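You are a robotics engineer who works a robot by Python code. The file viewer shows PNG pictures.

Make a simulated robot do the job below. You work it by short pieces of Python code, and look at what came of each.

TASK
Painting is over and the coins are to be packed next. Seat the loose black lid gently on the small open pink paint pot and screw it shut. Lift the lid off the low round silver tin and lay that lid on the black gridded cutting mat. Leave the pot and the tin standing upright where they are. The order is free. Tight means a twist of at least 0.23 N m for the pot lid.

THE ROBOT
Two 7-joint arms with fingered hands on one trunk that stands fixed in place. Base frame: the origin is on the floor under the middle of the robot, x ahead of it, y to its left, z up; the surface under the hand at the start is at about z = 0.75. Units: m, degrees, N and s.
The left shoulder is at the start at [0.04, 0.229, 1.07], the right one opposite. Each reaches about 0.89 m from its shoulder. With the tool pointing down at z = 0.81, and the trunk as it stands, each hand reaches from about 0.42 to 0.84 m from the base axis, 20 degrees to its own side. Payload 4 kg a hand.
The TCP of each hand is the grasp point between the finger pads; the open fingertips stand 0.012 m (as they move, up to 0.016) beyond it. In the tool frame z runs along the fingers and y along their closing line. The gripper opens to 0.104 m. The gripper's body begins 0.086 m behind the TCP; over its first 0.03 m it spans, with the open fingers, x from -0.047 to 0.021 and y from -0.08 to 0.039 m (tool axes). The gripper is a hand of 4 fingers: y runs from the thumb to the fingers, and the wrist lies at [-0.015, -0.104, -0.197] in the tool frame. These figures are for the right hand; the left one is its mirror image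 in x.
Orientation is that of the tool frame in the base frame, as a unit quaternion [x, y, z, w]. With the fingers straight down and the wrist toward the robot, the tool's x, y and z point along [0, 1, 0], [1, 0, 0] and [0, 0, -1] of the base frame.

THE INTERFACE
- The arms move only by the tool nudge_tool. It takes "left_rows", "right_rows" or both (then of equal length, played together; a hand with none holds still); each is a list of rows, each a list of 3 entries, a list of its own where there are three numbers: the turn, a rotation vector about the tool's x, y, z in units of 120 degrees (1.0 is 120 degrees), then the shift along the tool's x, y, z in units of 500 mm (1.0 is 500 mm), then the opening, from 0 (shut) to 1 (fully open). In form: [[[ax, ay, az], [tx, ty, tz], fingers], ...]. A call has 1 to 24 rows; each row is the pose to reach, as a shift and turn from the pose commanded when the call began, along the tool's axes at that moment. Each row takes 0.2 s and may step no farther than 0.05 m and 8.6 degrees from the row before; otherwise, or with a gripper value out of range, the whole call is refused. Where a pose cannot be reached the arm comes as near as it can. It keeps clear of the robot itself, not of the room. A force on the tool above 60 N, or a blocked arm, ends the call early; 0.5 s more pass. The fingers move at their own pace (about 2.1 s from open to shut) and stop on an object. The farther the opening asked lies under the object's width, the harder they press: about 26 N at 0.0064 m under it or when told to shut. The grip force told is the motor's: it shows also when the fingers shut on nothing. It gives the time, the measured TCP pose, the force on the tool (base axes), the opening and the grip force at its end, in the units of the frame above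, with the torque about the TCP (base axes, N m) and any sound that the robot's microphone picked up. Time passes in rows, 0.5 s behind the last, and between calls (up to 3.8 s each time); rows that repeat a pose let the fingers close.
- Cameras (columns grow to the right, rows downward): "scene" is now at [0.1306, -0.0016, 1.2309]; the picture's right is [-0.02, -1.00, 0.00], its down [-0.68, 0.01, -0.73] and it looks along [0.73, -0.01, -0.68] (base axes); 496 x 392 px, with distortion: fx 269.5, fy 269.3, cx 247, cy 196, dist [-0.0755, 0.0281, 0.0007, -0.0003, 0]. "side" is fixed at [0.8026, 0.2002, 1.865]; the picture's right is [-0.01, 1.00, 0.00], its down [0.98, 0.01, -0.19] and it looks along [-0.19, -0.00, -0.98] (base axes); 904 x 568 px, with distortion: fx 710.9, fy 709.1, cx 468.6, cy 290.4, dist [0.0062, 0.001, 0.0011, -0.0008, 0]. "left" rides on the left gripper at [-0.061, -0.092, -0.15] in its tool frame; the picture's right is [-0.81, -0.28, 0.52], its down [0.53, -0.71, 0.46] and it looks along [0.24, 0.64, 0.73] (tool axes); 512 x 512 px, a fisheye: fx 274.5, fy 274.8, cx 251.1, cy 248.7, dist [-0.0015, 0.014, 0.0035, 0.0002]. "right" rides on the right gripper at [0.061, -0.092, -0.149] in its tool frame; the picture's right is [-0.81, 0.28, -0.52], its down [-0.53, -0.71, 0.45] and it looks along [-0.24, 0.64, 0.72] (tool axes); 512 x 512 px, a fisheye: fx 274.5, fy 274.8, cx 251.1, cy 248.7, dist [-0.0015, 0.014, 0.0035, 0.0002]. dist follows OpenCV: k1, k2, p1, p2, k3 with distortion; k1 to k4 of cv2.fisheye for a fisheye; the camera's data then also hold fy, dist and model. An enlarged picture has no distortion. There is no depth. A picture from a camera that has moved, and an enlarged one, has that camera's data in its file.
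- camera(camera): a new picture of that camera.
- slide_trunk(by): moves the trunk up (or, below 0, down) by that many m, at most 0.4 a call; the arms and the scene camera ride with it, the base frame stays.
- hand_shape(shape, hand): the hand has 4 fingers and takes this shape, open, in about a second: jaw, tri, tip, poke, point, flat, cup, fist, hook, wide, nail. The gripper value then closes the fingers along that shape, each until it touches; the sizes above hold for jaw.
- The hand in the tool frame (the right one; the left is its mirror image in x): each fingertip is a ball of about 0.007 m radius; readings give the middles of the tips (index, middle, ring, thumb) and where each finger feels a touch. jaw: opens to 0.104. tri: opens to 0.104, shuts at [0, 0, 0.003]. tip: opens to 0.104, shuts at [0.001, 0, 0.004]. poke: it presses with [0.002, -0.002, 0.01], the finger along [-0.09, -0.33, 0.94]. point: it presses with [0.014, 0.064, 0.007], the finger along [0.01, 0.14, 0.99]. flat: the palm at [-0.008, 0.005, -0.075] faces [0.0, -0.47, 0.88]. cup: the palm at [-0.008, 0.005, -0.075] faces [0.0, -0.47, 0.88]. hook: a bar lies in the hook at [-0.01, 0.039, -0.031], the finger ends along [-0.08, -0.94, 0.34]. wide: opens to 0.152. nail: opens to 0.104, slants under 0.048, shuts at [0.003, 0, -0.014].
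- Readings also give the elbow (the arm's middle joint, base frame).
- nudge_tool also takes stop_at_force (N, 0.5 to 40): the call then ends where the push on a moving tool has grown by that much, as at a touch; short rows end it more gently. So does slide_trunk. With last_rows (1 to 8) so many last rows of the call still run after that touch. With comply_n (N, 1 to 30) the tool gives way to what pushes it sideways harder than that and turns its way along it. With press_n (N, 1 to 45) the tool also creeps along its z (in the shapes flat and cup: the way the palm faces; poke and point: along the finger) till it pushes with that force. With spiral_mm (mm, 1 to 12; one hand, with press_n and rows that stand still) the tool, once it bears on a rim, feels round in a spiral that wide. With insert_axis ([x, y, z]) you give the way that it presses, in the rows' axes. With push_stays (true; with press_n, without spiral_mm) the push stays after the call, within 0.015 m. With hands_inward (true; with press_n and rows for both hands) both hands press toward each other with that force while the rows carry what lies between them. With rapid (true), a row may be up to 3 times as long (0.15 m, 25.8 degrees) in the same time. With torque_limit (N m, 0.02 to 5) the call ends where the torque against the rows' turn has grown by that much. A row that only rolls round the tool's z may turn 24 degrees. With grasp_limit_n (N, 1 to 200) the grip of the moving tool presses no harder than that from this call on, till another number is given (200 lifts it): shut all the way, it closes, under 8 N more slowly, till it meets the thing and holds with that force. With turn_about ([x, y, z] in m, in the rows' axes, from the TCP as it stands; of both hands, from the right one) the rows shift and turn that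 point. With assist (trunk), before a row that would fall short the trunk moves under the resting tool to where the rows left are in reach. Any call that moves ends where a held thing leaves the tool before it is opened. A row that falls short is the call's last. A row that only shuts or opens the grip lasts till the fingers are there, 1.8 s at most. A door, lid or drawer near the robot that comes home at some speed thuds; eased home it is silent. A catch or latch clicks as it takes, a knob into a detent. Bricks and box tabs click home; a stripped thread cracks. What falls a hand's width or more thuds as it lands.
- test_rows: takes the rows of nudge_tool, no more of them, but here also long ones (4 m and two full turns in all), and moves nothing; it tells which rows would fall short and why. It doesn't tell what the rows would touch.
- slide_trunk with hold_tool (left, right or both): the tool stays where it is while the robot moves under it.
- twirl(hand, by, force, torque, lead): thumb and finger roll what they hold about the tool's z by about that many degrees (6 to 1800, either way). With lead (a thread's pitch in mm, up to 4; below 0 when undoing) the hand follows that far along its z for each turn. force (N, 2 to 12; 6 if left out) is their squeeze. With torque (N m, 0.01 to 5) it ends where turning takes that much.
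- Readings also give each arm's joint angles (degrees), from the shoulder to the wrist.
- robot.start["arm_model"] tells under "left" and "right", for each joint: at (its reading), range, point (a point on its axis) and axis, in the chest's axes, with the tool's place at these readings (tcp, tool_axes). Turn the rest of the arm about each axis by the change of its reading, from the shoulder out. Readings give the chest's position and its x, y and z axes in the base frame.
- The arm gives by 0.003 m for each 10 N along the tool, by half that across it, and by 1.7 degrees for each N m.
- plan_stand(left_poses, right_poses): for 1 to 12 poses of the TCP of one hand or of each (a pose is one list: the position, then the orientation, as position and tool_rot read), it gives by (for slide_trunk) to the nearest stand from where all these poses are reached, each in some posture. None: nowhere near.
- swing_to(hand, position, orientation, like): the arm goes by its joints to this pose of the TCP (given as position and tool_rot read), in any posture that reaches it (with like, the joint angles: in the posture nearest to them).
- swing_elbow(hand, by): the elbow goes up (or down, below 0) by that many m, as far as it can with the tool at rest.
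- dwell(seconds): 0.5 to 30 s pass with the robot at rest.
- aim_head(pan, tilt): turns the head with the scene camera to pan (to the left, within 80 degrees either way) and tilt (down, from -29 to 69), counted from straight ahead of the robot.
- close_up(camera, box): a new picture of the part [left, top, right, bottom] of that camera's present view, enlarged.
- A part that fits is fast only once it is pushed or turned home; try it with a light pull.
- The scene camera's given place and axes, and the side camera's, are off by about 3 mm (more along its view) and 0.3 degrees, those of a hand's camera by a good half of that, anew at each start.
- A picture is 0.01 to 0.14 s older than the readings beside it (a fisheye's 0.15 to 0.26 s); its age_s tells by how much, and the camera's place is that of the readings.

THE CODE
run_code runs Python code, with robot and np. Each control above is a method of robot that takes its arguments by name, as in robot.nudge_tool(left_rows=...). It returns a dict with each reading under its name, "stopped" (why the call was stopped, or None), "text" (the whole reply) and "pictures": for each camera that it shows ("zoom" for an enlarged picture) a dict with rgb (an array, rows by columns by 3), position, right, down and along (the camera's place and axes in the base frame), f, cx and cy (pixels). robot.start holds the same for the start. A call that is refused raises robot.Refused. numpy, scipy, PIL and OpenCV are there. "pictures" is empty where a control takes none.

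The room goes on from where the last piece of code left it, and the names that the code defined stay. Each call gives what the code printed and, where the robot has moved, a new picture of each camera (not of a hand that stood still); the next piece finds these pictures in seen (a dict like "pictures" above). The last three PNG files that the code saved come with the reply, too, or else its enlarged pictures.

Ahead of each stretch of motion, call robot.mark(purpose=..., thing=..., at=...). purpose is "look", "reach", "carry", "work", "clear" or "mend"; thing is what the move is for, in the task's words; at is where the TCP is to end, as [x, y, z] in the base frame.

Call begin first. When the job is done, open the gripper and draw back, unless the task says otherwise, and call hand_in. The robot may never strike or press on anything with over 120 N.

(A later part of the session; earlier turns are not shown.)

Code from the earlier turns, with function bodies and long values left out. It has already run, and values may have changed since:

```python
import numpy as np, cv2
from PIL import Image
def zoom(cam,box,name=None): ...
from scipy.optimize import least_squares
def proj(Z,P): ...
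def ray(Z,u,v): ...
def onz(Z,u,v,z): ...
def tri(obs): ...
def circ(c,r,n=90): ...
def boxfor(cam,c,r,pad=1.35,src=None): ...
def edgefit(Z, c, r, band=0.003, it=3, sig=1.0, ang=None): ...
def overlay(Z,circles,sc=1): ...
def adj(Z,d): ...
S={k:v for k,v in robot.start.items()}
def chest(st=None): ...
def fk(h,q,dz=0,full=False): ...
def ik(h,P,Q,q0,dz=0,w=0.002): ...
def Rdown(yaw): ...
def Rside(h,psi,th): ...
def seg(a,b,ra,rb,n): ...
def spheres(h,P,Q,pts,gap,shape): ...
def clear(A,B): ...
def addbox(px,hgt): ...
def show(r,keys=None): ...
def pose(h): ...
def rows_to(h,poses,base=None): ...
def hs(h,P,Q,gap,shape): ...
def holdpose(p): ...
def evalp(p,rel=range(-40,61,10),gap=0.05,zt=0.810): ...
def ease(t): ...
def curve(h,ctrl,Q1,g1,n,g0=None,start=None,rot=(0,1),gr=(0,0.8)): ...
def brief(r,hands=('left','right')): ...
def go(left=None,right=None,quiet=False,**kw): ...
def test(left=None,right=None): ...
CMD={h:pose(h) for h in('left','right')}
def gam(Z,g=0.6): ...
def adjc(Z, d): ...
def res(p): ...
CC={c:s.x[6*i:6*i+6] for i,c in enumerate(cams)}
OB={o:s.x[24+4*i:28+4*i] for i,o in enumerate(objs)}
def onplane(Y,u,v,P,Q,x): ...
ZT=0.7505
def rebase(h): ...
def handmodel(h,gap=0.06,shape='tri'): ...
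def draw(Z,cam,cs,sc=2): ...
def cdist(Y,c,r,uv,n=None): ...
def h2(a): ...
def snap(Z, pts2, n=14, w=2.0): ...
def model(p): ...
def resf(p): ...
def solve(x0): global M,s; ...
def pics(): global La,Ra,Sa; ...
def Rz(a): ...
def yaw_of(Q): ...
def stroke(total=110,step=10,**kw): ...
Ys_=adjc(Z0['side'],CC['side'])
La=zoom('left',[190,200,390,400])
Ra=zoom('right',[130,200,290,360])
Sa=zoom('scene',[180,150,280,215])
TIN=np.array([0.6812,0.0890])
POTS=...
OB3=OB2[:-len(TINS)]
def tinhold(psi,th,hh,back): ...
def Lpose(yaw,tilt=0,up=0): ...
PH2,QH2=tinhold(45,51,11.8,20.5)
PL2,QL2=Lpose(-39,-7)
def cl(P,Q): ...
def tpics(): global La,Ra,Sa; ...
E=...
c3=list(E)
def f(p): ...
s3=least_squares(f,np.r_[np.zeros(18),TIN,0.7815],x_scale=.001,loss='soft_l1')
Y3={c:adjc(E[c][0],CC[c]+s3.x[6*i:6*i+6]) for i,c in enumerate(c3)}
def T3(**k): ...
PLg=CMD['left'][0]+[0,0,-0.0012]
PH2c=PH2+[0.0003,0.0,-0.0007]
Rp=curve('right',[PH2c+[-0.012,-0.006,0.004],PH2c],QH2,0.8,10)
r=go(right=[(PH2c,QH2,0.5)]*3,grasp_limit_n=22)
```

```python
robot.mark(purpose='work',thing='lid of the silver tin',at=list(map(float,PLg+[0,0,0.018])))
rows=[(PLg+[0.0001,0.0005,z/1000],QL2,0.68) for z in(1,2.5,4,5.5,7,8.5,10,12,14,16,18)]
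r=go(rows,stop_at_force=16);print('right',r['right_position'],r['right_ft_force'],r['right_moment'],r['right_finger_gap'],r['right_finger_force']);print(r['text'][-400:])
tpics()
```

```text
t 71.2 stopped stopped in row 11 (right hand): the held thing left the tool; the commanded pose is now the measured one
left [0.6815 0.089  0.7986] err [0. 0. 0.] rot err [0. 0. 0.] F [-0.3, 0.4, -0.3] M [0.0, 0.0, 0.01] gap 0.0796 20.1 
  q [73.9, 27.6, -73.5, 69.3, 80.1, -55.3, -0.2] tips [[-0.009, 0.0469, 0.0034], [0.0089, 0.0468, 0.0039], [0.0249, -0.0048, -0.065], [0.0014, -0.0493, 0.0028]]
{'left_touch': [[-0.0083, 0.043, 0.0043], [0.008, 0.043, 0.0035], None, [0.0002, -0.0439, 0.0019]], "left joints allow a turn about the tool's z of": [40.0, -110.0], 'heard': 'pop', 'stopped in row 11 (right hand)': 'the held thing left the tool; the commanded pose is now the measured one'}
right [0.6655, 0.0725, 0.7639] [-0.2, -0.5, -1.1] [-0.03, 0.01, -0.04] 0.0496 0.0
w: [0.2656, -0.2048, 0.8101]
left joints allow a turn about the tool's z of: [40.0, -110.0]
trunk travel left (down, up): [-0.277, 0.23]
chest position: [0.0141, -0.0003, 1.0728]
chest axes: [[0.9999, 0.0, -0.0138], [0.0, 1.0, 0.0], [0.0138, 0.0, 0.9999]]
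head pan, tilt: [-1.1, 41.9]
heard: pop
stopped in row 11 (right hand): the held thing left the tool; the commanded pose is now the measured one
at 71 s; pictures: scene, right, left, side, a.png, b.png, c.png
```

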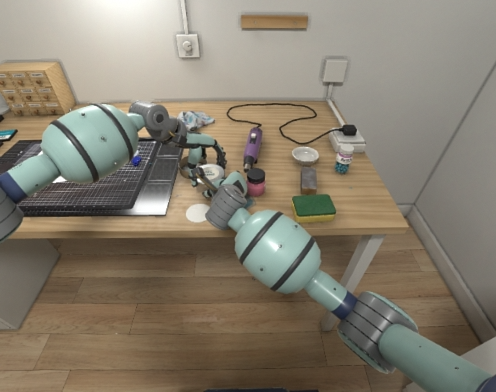

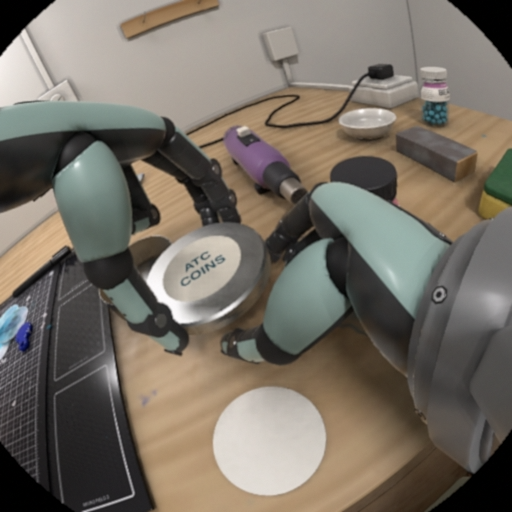

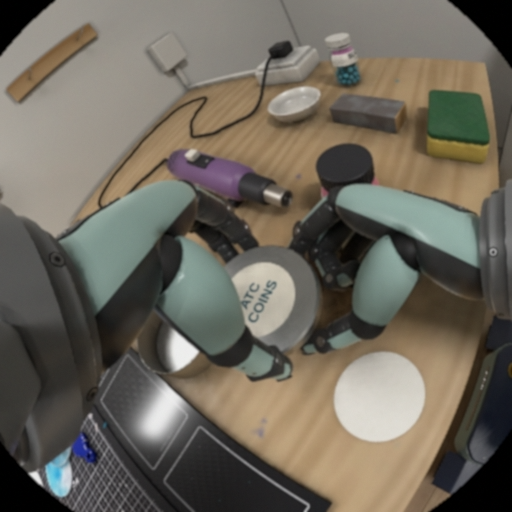

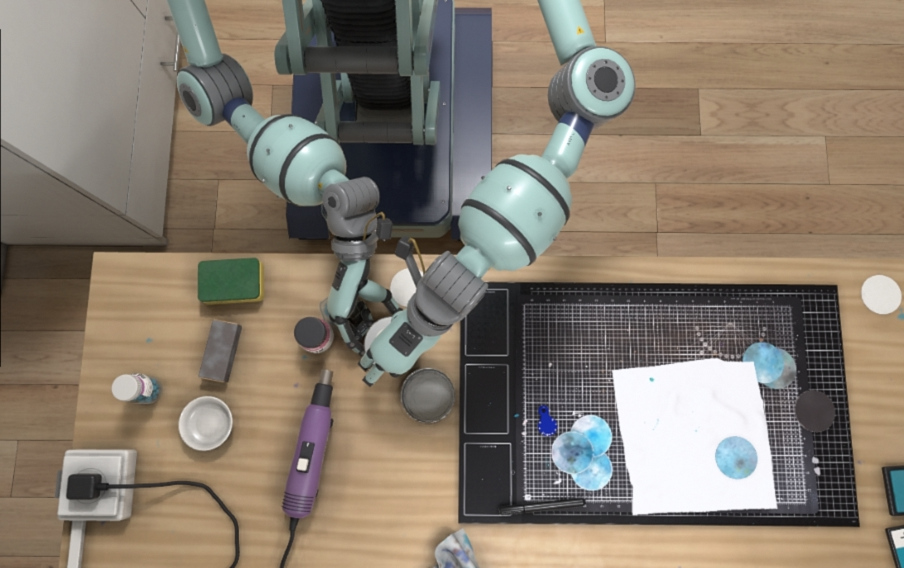

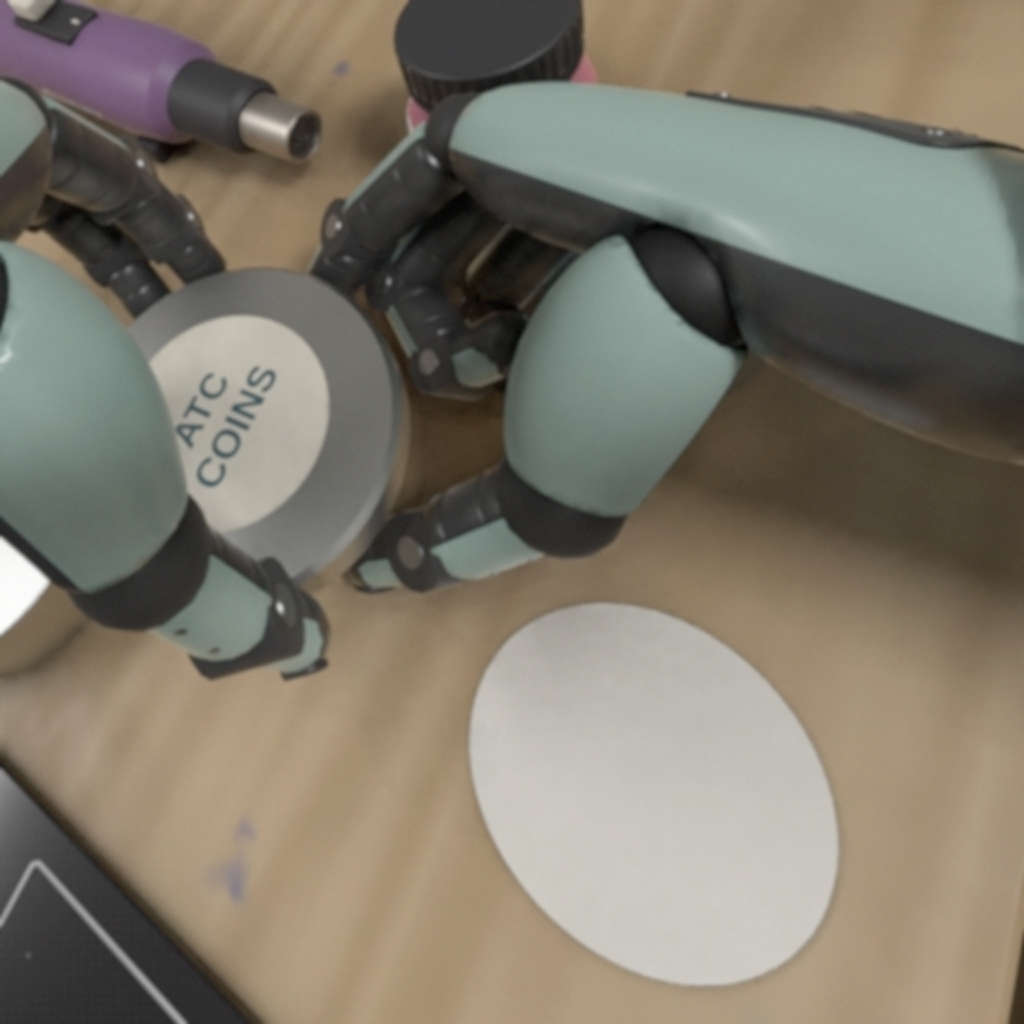

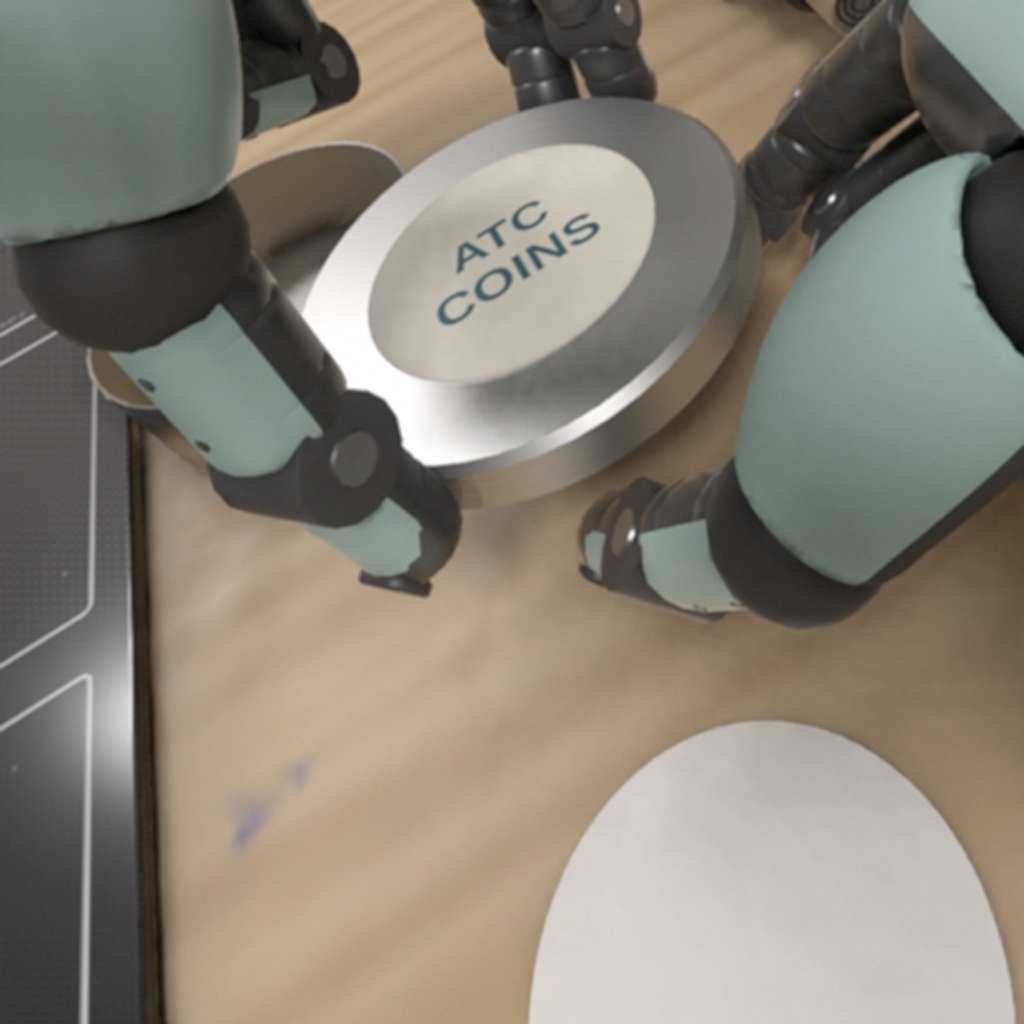

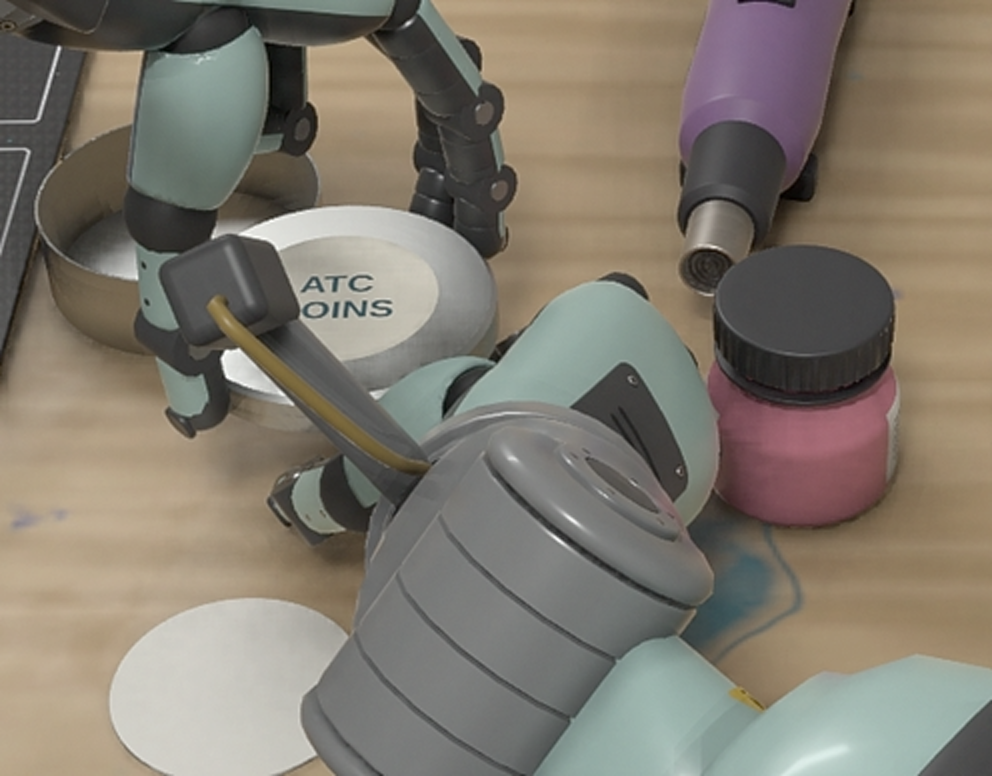

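```python
Zt=zoom('side',[385,355,475,440],'a.png');Yt=adjc(Zt,CC['side'])
c0=onz(Ys_,427,394,0.780);TB,rb_,e=edgefit(Yt,c0,0.0402,band=0.002);print('tin body',TB,rb_,e)
Image.fromarray(overlay(Yt,[(TB,rb_),([*TB[:2],ZT],rb_)])).save('a.png')
CMD['left']=(PLg+[0.0001,0.0005,0.018],QL2);CMD['right']=(PH2c,QH2)
print(CMD['left'][0],pose('left')[0])
CMD['left']=(pose('left')[0],QL2)
MAT=np.array([0.676,0.357]);QM=Rz(33)@QL2
P0=CMD['left'][0]
Lp=curve('left',[P0+[0.003,0.003,0.05],[0.69,0.2,0.85],[*MAT,0.83],[*MAT,0.782]],QM,0.68,16,rot=(0.3,0.9))
Rp=curve('right',[PH2c+[-0.08,-0.035,0.02],[0.53,-0.02,0.83],[0.55,-0.13,0.87]],Rside('right',62,51),0.8,16,g0=0.55,rot=(0.4,1),gr=(0.1,0.8))
TBS=np.array([np.r_[p,0.0] for z in(0.01,0.02,0.03) for p in circ([*TB[:2],ZT+z],0.041,48)])
ql=np.array(S['left_joint angles']);qr=np.array(S['right_joint angles'])
for (P1,Q1,g1),(P2,Q2,g2) in zip(Lp,Rp):
    ql,e1=ik('left',P1,Q1,ql,w=.02);qr,e2=ik('right',P2,Q2,qr,w=.02)
    A_=spheres('left',*fk('left',ql,full=True),0.083,'tri');B=spheres('right',*fk('right',qr,full=True),g2*.104,'tip')
    lid=np.c_[np.vstack([circ(P1+[0,0,dz],0.0428,36) for dz in(-0.009,0.002)]),np.zeros(72)];A_=np.vstack([A_,lid])
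    print(np.round(P1,3),np.round(P2,3),[round(1000*x) for x in(clear(A_,B)[0],clear(A_,TBS)[0],clear(B,POTS)[0],clear(B,OB3[::3])[0])],round(e1,1),round(e2,1))
test(Lp,Rp)
```

```text
tin body [0.7568 0.1423 0.78  ] 0.040336363029137214 0.00014172946973206937
[0.6809 0.0887 0.7986] [0.6815 0.089  0.7986]
[0.682 0.089 0.8  ] [0.663 0.072 0.764] [10, 14, 15, 51] 0.0 0.0
[0.682 0.09  0.806] [0.656 0.068 0.766] [16, 18, 15, 54] 0.0 0.0
[0.683 0.094 0.813] [0.645 0.063 0.769] [27, 24, 16, 59] 0.0 0.0
[0.683 0.103 0.822] [0.632 0.056 0.774] [44, 32, 13, 68] 0.0 0.0
[0.684 0.12  0.83 ] [0.616 0.046 0.781] [68, 39, 14, 79] 0.0 0.0
[0.685 0.145 0.835] [0.6   0.033 0.789] [97, 43, 18, 77] 0.0 0.0
[0.684 0.177 0.838] [0.584 0.017 0.799] [136, 46, 25, 69] 0.0 0.0
[0.684 0.215 0.837] [ 0.57  -0.001  0.809] [185, 48, 33, 61] 0.0 0.0
[0.682 0.254 0.833] [ 0.559 -0.021  0.821] [239, 62, 44, 53] 0.0 0.0
[0.681 0.29  0.826] [ 0.551 -0.042  0.832] [293, 89, 58, 47] 0.0 0.0
[0.679 0.319 0.817] [ 0.547 -0.064  0.843] [338, 113, 73, 51] 0.0 0.0
[0.677 0.339 0.807] [ 0.546 -0.085  0.852] [338, 130, 88, 60] 0.0 0.0
[0.677 0.351 0.797] [ 0.547 -0.103  0.86 ] [338, 140, 101, 67] 0.0 0.0
[0.676 0.356 0.789] [ 0.548 -0.118  0.865] [338, 144, 111, 73] 0.0 0.0
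[0.676 0.357 0.784] [ 0.549 -0.127  0.869] [338, 146, 118, 76] 0.0 0.0
[0.676 0.357 0.782] [ 0.55 -0.13  0.87] [338, 146, 120, 77] 0.0 0.0
every row is in reach
at 71 s; pictures: scene, side, a.png
```

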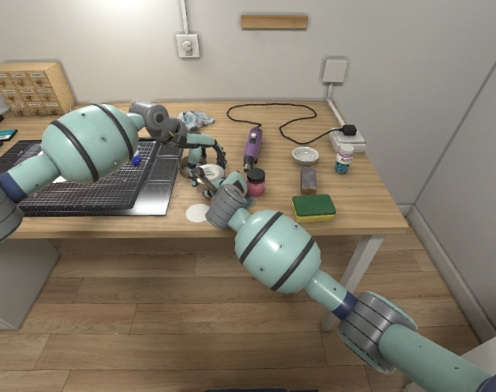

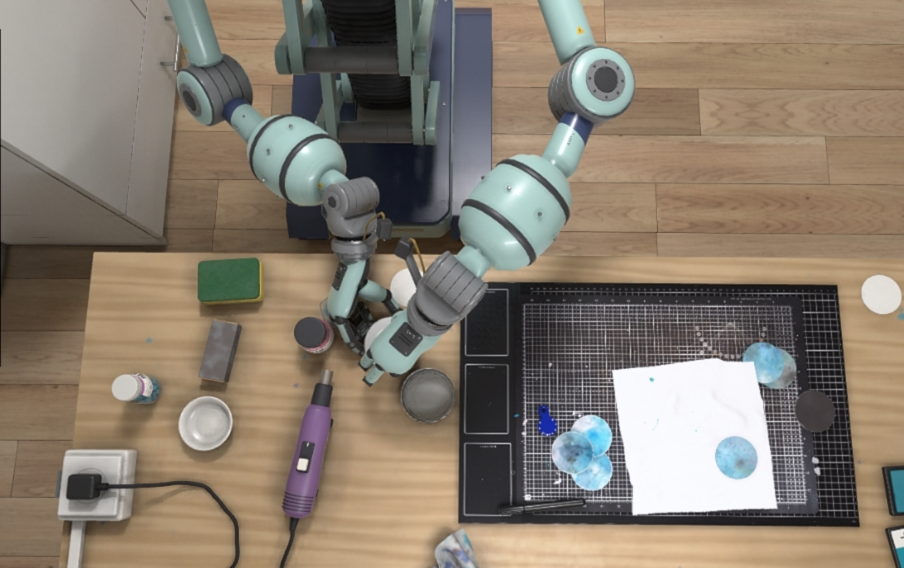

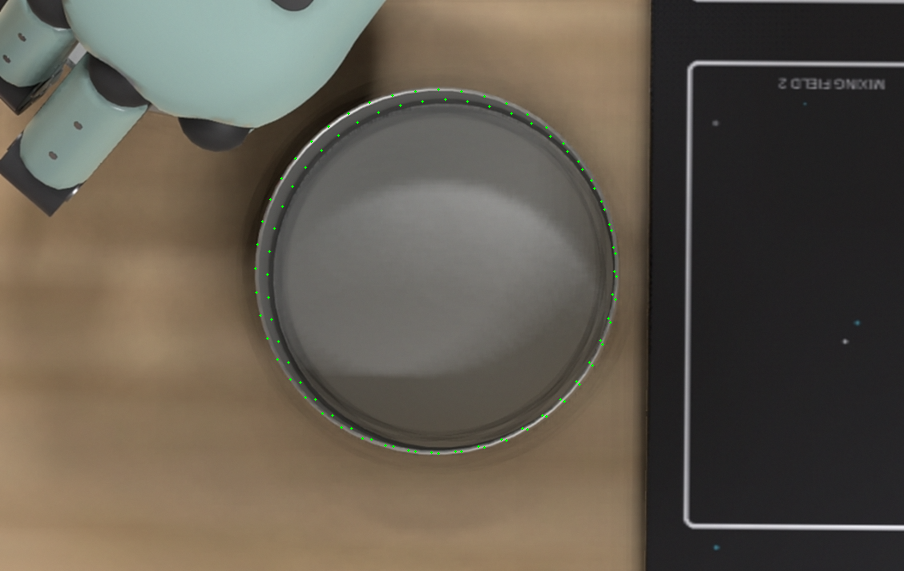

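```python
robot.mark(purpose='carry',thing='lid of the silver tin',at=[*map(float,MAT),0.771])
r=go(Lp,Rp)
if not r['stopped']:
    rows=[(np.r_[MAT,z],QM,0.68) for z in(0.779,0.776,0.774,0.7728,0.7718,0.7708,0.7698,0.7688,0.7678,0.7668,0.7658)]
    r=go(rows,stop_at_force=2.5)
La=zoom('left',[170,170,400,420],'a.png');Sa=zoom('scene',[50,150,140,220]);Image.fromarray(cv2.resize(gam(Sa,0.8)['rgb'],None,fx=2,fy=2,interpolation=cv2.INTER_CUBIC)).save('b.png')
```

```text
t 74.8 stopped None
left [0.6791 0.3568 0.7806] err [ 3.1 -0.2 -1.4] rot err [ 0.01 -0.08 -0.58] F [-0.2, 0.4, -0.2] M [0.0, 0.0, 0.01] gap 0.0805 20.2 
  q [68.5, 52.6, -70.6, 74.1, 73.8, -50.1, 16.5] tips [[-0.009, 0.0469, 0.0034], [0.0089, 0.0468, 0.0039], [0.0249, -0.0048, -0.065], [0.0014, -0.0493, 0.0028]]
right [ 0.55   -0.129   0.8708] err [0.  1.  0.8] rot err [ 0.14  0.4  -0.09] F [-0.6, 0.2, -0.5] M [-0.02, 0.02, 0.0] gap 0.0836 0.1 
  q [26.0, 38.7, -28.8, 129.2, 23.2, -70.7, 96.1] tips [[-0.0001, 0.0482, 0.0044], [-0.0085, -0.0036, -0.0461], [-0.025, -0.008, -0.0552], [-0.0001, -0.0498, 0.0039]]
{'left_touch': [[-0.0085, 0.0436, 0.004], [0.0074, 0.0435, 0.0035], None, [0.0001, -0.0439, 0.0018]], "left joints allow a turn about the tool's z of": [50.0, -110.0], "right joints allow a turn about the tool's z of": [90.0, -360.0]}
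t 77.2 stopped stopped in row 9 (left hand): the force on the tool changed by as much as was asked; the commanded pose now lies on the row's line, as far along as the tool got
left [0.6795 0.3578 0.7696] err [0. 0. 0.] rot err [0. 0. 0.] F [0.0, 0.3, 0.5] M [0.03, -0.06, 0.02] gap 0.0781 19.8 
  q [67.3, 52.5, -70.5, 73.8, 73.4, -49.0, 16.2] tips [[-0.009, 0.0469, 0.0034], [0.0089, 0.0468, 0.0039], [0.0249, -0.0048, -0.065], [-0.0002, -0.0481, 0.0027]]
{'left_touch': [[-0.0084, 0.0428, 0.0044], [0.0077, 0.0428, 0.0055], None, [-0.0004, -0.044, 0.0023]], "left joints allow a turn about the tool's z of": [50.0, -110.0], 'stopped in row 9 (left hand)': "the force on the tool changed by as much as was asked; the commanded pose now lies on the row's line, as far along as the tool got"}
at 77 s; pictures: scene, right, left, side, a.png, b.png
```

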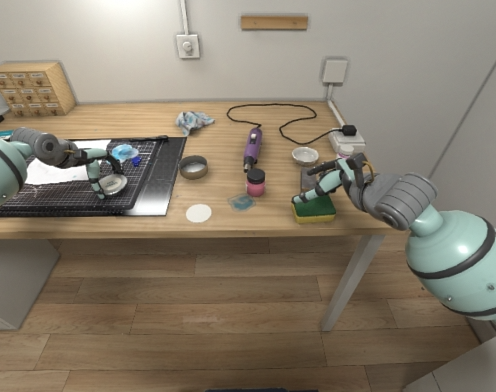

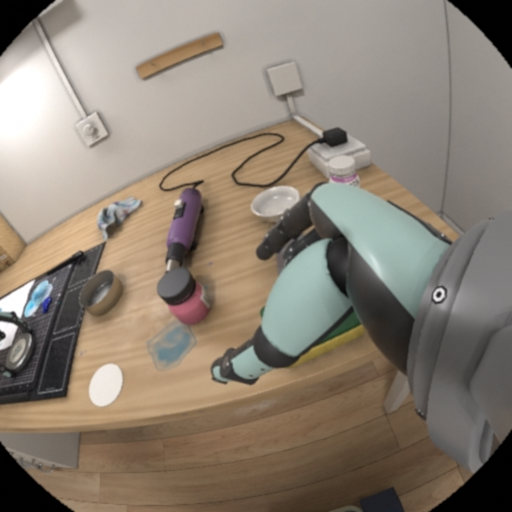

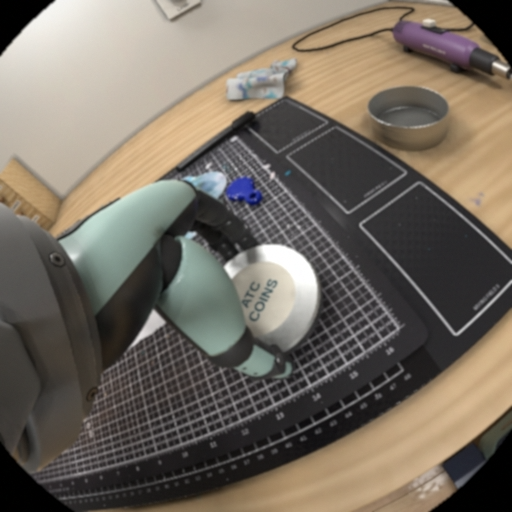

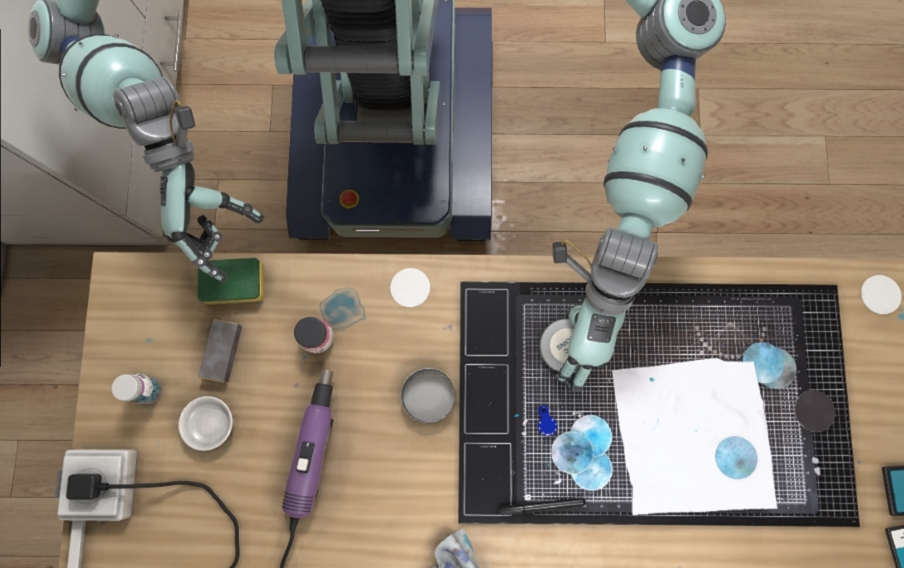

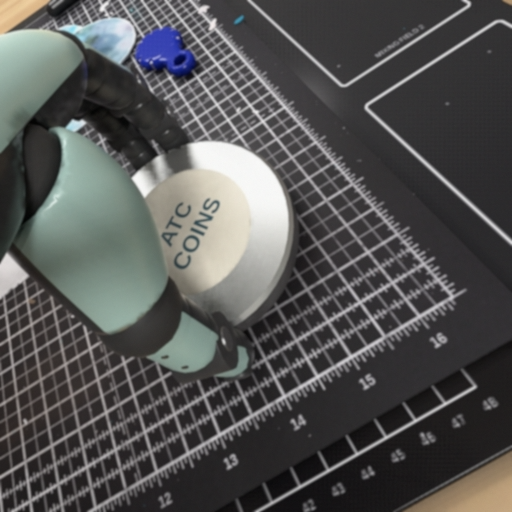

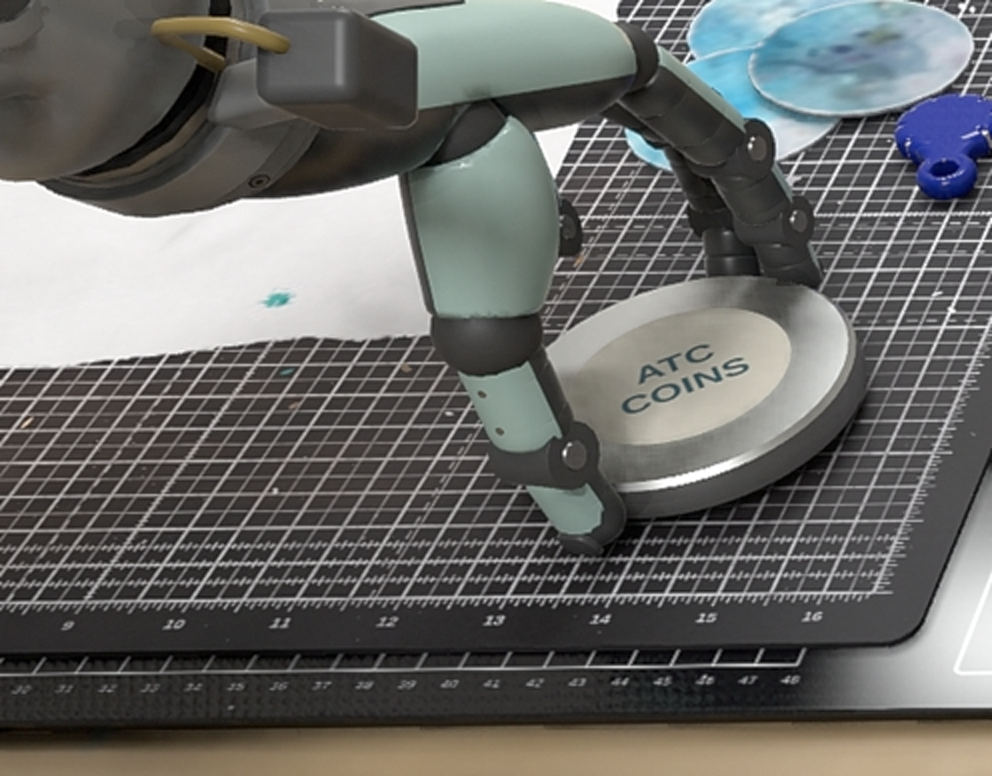

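```python
P0=pose('left')[0];CMD['left']=(P0,QM)
robot.mark(purpose='clear',thing='lid of the silver tin',at=list(map(float,P0+[0,0,0.04])))
r=go([(P0+[0,0,0.0005],QM,0.8),(P0+[0,0,0.0005],QM,0.96)])
QT=Rdown(3)
Lp=curve('left',[P0+[0,0,0.08],[0.72,0.26,0.85],[*TB[:2],0.85],[*TB[:2],0.802]],QT,1.0,15,g0=0.97,rot=(0.2,0.85))
if test(Lp+[(np.r_[TB[:2],0.774],QT,1.0)]):
    robot.mark(purpose='mend',thing='silver tin',at=[*map(float,TB[:2]),0.774])
    r=go(Lp)
La=zoom('left',[190,200,390,400]);Sa=zoom('scene',[165,135,230,190]);Ma=zoom('side',[510,290,630,400],'c.png')
for Z,n in((La,'a'),(Sa,'b')): Image.fromarray(cv2.resize(gam(Z,0.8)['rgb'],None,fx=2,fy=2,interpolation=cv2.INTER_CUBIC)).save(n+'.png')
```

```text
t 78.8 stopped None
left [0.6791 0.3572 0.77  ] err [-0.4 -0.6 -0.1] rot err [ 0.01 -0.08 -0.58] F [0.3, 0.2, -0.1] M [-0.02, -0.03, -0.01] gap 0.0971 0.2 
  q [67.4, 52.3, -70.5, 73.5, 73.6, -49.1, 16.0] tips [[-0.0094, 0.0566, 0.0039], [0.009, 0.0565, 0.0033], [0.0254, -0.0061, -0.0561], [0.0004, -0.0581, 0.0022]]
{"left joints allow a turn about the tool's z of": [50.0, -110.0]}
every row is in reach
t 82.1 stopped None
left [0.7536 0.1427 0.8022] err [-3.2  0.4  0.2] rot err [-0.23 -0.41 -0.89] F [0.4, 0.6, -0.4] M [0.02, 0.03, -0.01] gap 0.1026 0.2 
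  q [76.7, 20.6, -76.1, 59.7, 48.6, -62.8, 45.7] tips [[-0.0095, 0.0545, 0.0044], [0.0093, 0.0585, 0.0038], [0.0254, -0.0061, -0.0561], [0.0002, -0.0586, 0.0023]]
{"left joints allow a turn about the tool's z of": [50.0, -50.0]}
at 82 s; pictures: scene, left, side, c.png, a.png, b.png
```

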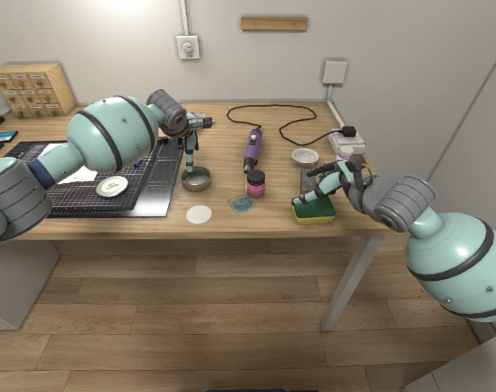

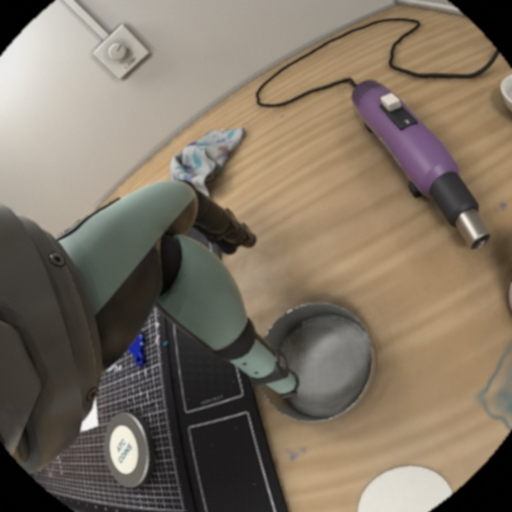

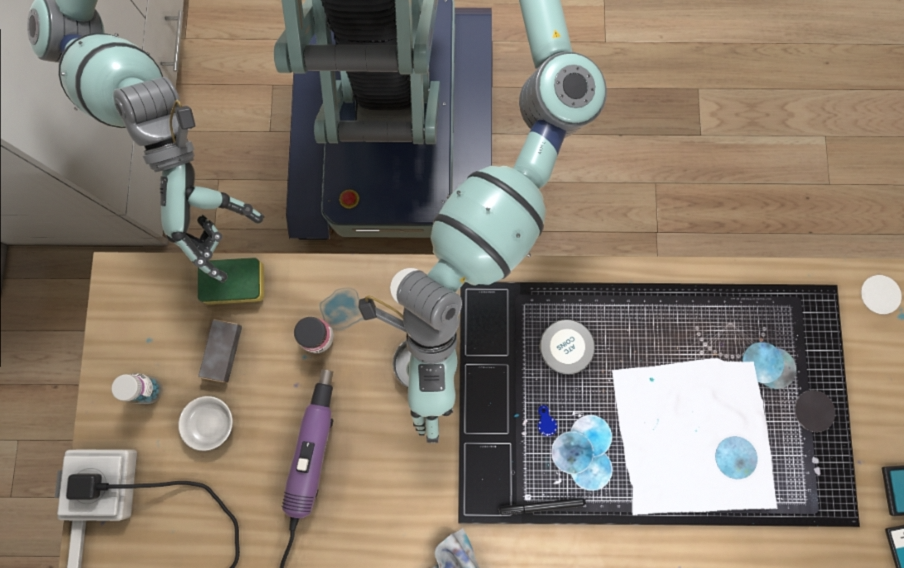

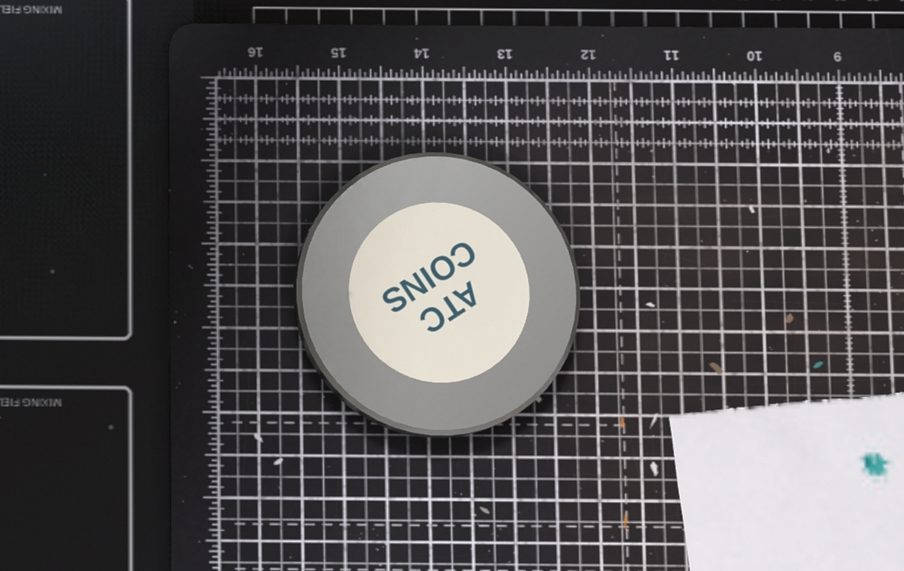

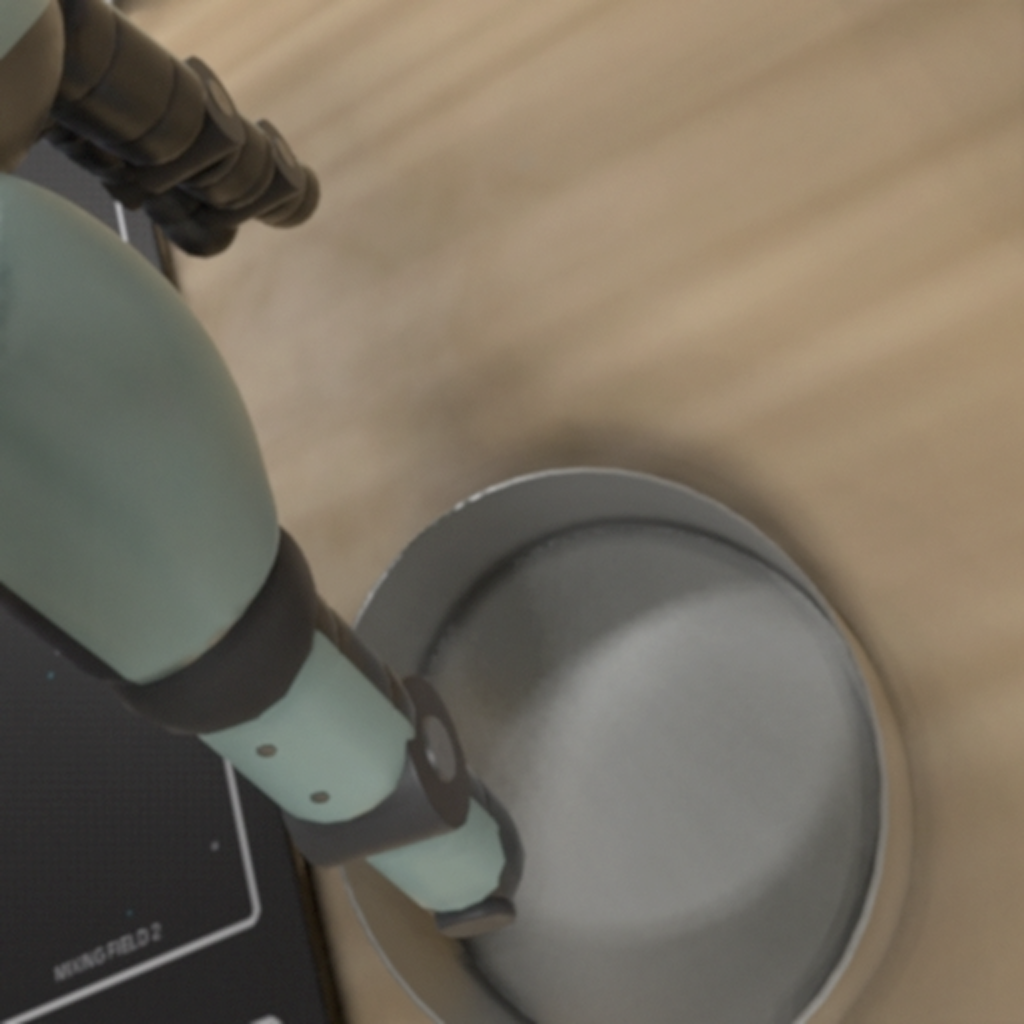

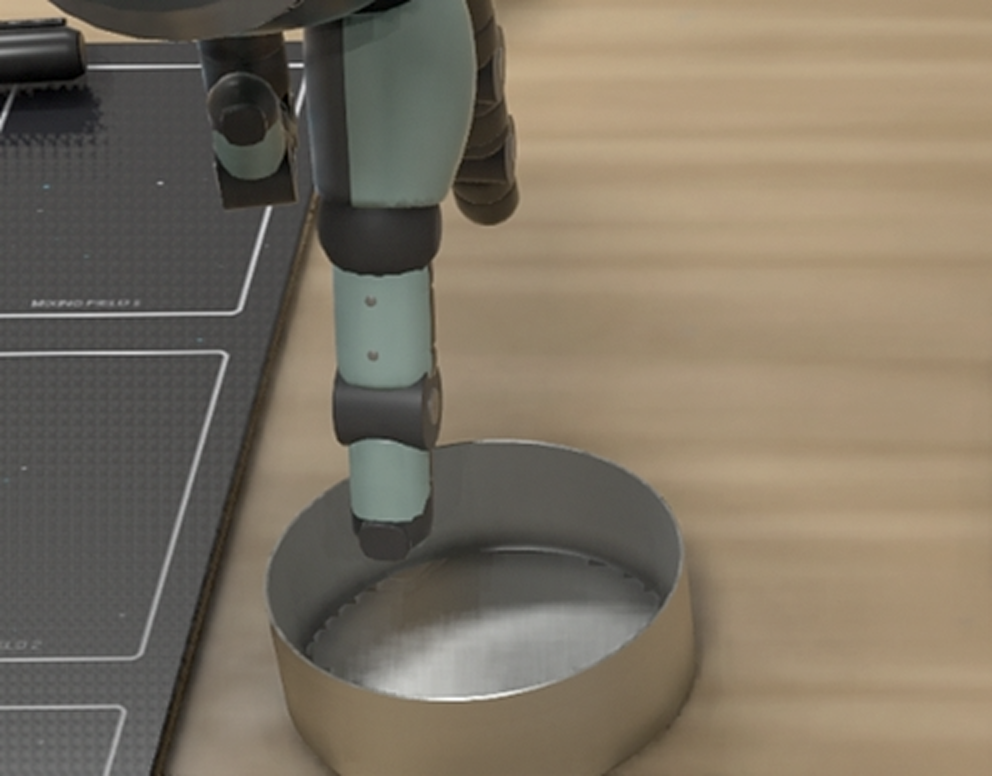

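```python
print(r['text'])
print([np.round(p[0],3).tolist() for p in Lp])
La=zoom('left',[240,280,400,440]);Sa=zoom('scene',[170,152,225,200]);Za=zoom('side',[370,320,470,420])
c0=onz(adjc(seen['left'],CC['left']),319,360,0.78);print(c0)
ims=[]
for Z,c in((La,'left'),(Sa,'scene')):
    Y=adjc(Z,CC[c]);cc,rr,e=edgefit(Y,c0,0.0403,band=0.005,it=5);print(c,cc,rr,e);ims.append(overlay(Y,[(cc,rr),([*cc[:2],ZT],rr),([*TIN,ZT],0.0405)],2))
Image.fromarray(ims[0]).save('a.png');Image.fromarray(ims[1]).save('b.png')
Image.fromarray(overlay(adjc(Za,CC['side']),[(cc,rr)])).save('c.png')
```

```text
clock: 82.1
left_position: [0.7536, 0.1427, 0.8022]
left_tool_rot: [0.694, 0.72, 0.001, 0.004]
left_ft_force: [0.4, 0.6, -0.4]
left_moment: [0.02, 0.03, -0.01]
left_finger_gap: 0.1026
left_finger_force: 0.2
left_shape: tri
left_fingertips: [[-0.0095, 0.0545, 0.0044], [0.0093, 0.0585, 0.0038], [0.0254, -0.0061, -0.0561], [0.0002, -0.0586, 0.0023]]
left_joint angles: [76.7, 20.6, -76.1, 59.7, 48.6, -62.8, 45.7]
left_elbow: [0.3679, 0.3242, 1.0077]
right_position: [0.5501, -0.1289, 0.8708]
right_tool_rot: [0.775, 0.463, 0.367, -0.224]
right_ft_force: [-0.5, 0.0, 0.0]
right_moment: [0.04, 0.02, 0.01]
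right_finger_gap: 0.0836
right_finger_force: 0.1
right_shape: tip
right_fingertips: [[-0.0001, 0.0482, 0.0044], [-0.0085, -0.0036, -0.0461], [-0.025, -0.008, -0.0552], [-0.0001, -0.0498, 0.0039]]
right_joint angles: [25.5, 38.7, -28.9, 129.0, 22.7, -70.1, 96.1]
right_elbow: [0.1823, -0.4329, 0.8404]
left joints allow a turn about the tool's z of: [50.0, -50.0]
trunk travel left (down, up): [-0.279, 0.228]
chest position: [0.0141, 0.0009, 1.0765]
chest axes: [[0.9999, 0.0, -0.0137], [0.0, 1.0, 0.0], [0.0137, 0.0, 0.9999]]
head pan, tilt: [-1.1, 41.9]
[[0.68, 0.358, 0.774], [0.68, 0.357, 0.783], [0.682, 0.353, 0.796], [0.685, 0.343, 0.811], [0.692, 0.326, 0.824], [0.701, 0.301, 0.834], [0.713, 0.271, 0.841], [0.725, 0.237, 0.842], [0.736, 0.205, 0.84], [0.745, 0.178, 0.834], [0.751, 0.159, 0.827], [0.755, 0.148, 0.818], [0.756, 0.144, 0.81], [0.757, 0.142, 0.804], [0.757, 0.142, 0.802]]
[0.7063 0.1204 0.78  ]
left [0.7083 0.1252 0.78  ] 0.039535270142346486 0.00013142689938414054
scene [0.7064 0.1288 0.78  ] 0.04001419033270652 0.0002105944299922169
at 82 s; pictures: a.png, b.png, c.png
```

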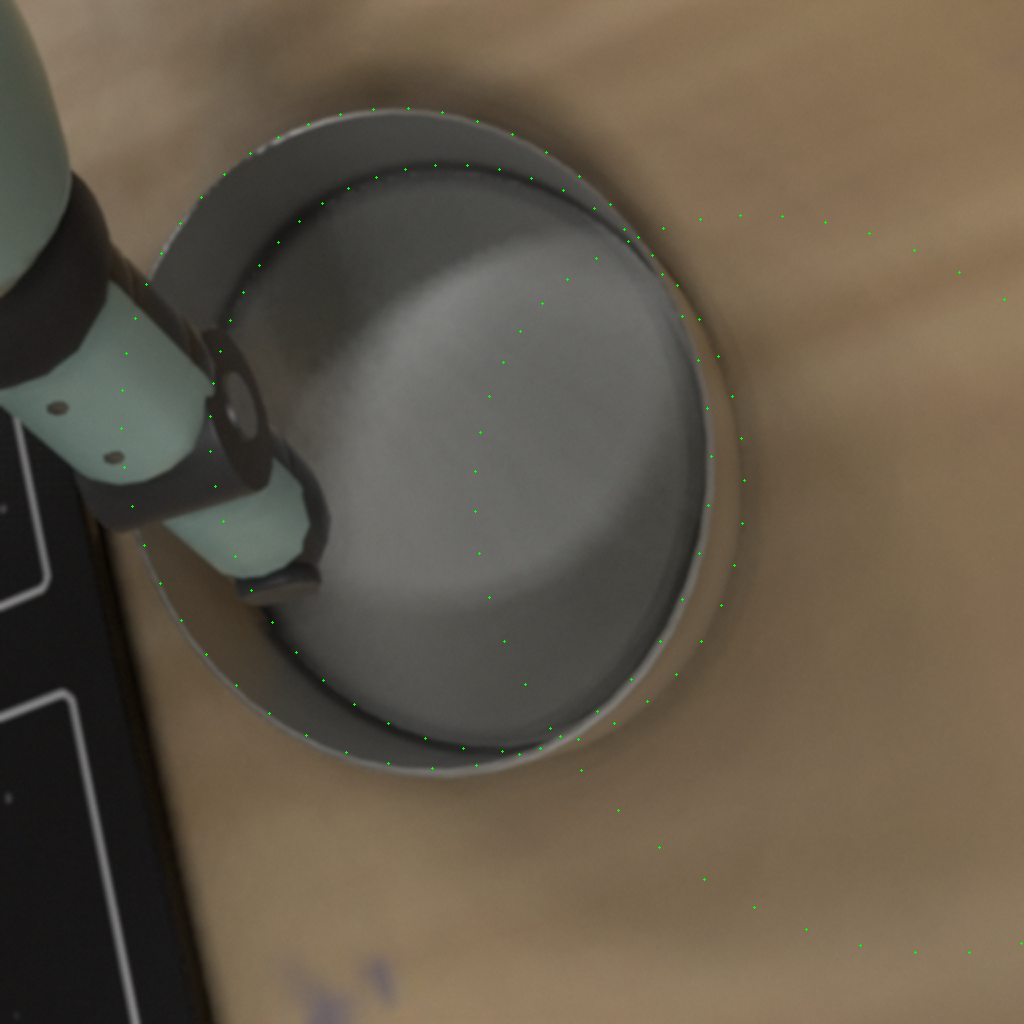

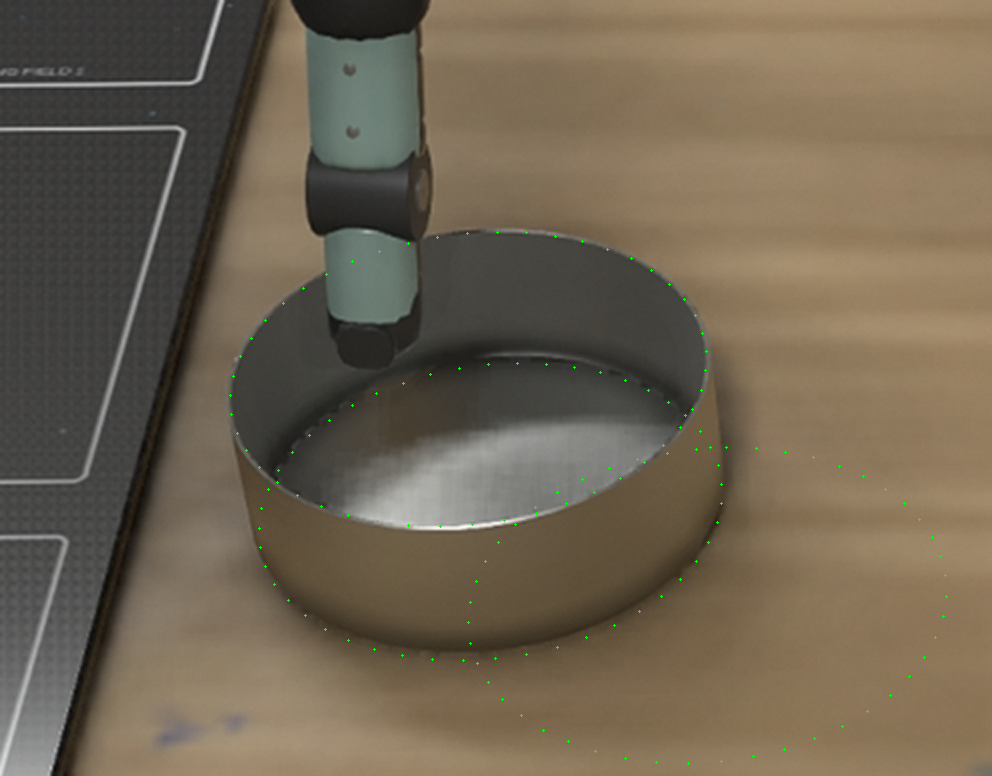

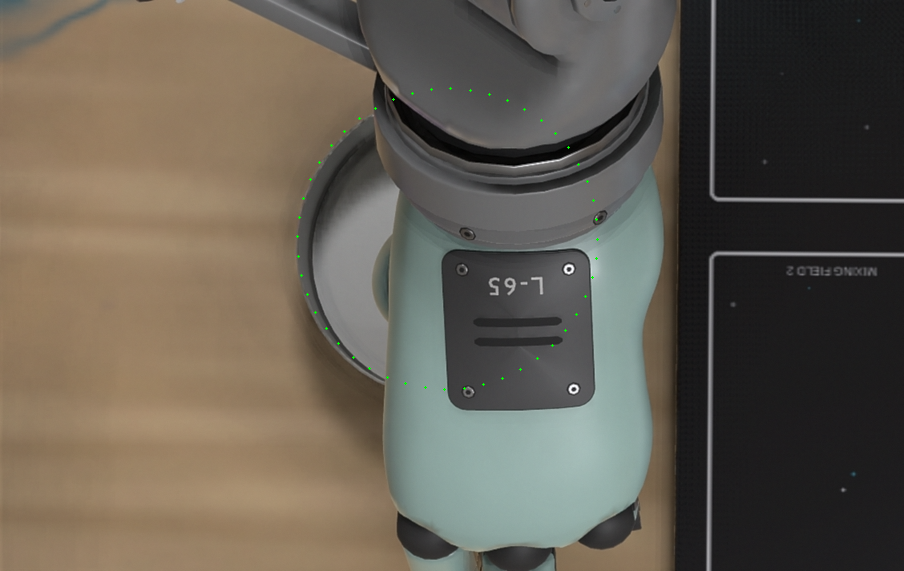

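```python
TB=np.array([0.7072,0.1268,0.78])
P0=pose('left')[0];CMD['left']=(P0+[0.001,0,0],QT)
robot.mark(purpose='mend',thing='silver tin',at=[*map(float,TB[:2]),0.774])
r=go(curve('left',[[0.735,0.136,0.812],[*TB[:2],0.812],[*TB[:2],0.798]],QT,1.0,9))
La=zoom('left',[190,200,390,400]);Sa=zoom('scene',[170,145,230,200]);ims=[]
for Z,c,n in((La,'left','a'),(Sa,'scene','b')):
    Y=adjc(Z,CC[c]);cc,rr,e=edgefit(Y,TB,0.040,band=0.004,it=5);print(c,cc,rr,e);Image.fromarray(overlay(Y,[(cc,rr)],2)).save(n+'.png')
P,Qm=pose('left');print(Qm.T@(La['position']-P),r['chest position'])
```

```text
t 84.4 stopped None
left [0.7076 0.1248 0.7989] err [ 0.4 -2.   0.9] rot err [-0.32 -0.17 -0.89] F [0.4, 0.4, -0.4] M [0.0, 0.0, 0.01] gap 0.1026 0.0 
  q [74.2, 25.6, -76.3, 75.3, 44.3, -68.7, 55.0] tips [[-0.0095, 0.0545, 0.0044], [0.0093, 0.0585, 0.0038], [0.0254, -0.0061, -0.0561], [0.0002, -0.0586, 0.0023]]
{"left joints allow a turn about the tool's z of": [80.0, -70.0]}
left [0.7093 0.1294 0.78  ] 0.04032684972220062 0.0003278824914104833
scene [0.7069 0.1288 0.78  ] 0.04028056534864003 0.0001888023017726087
[-0.0603 -0.0918 -0.1491] [0.0141, 0.0009, 1.0765]
at 84 s; pictures: scene, left, side, a.png, b.png
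```

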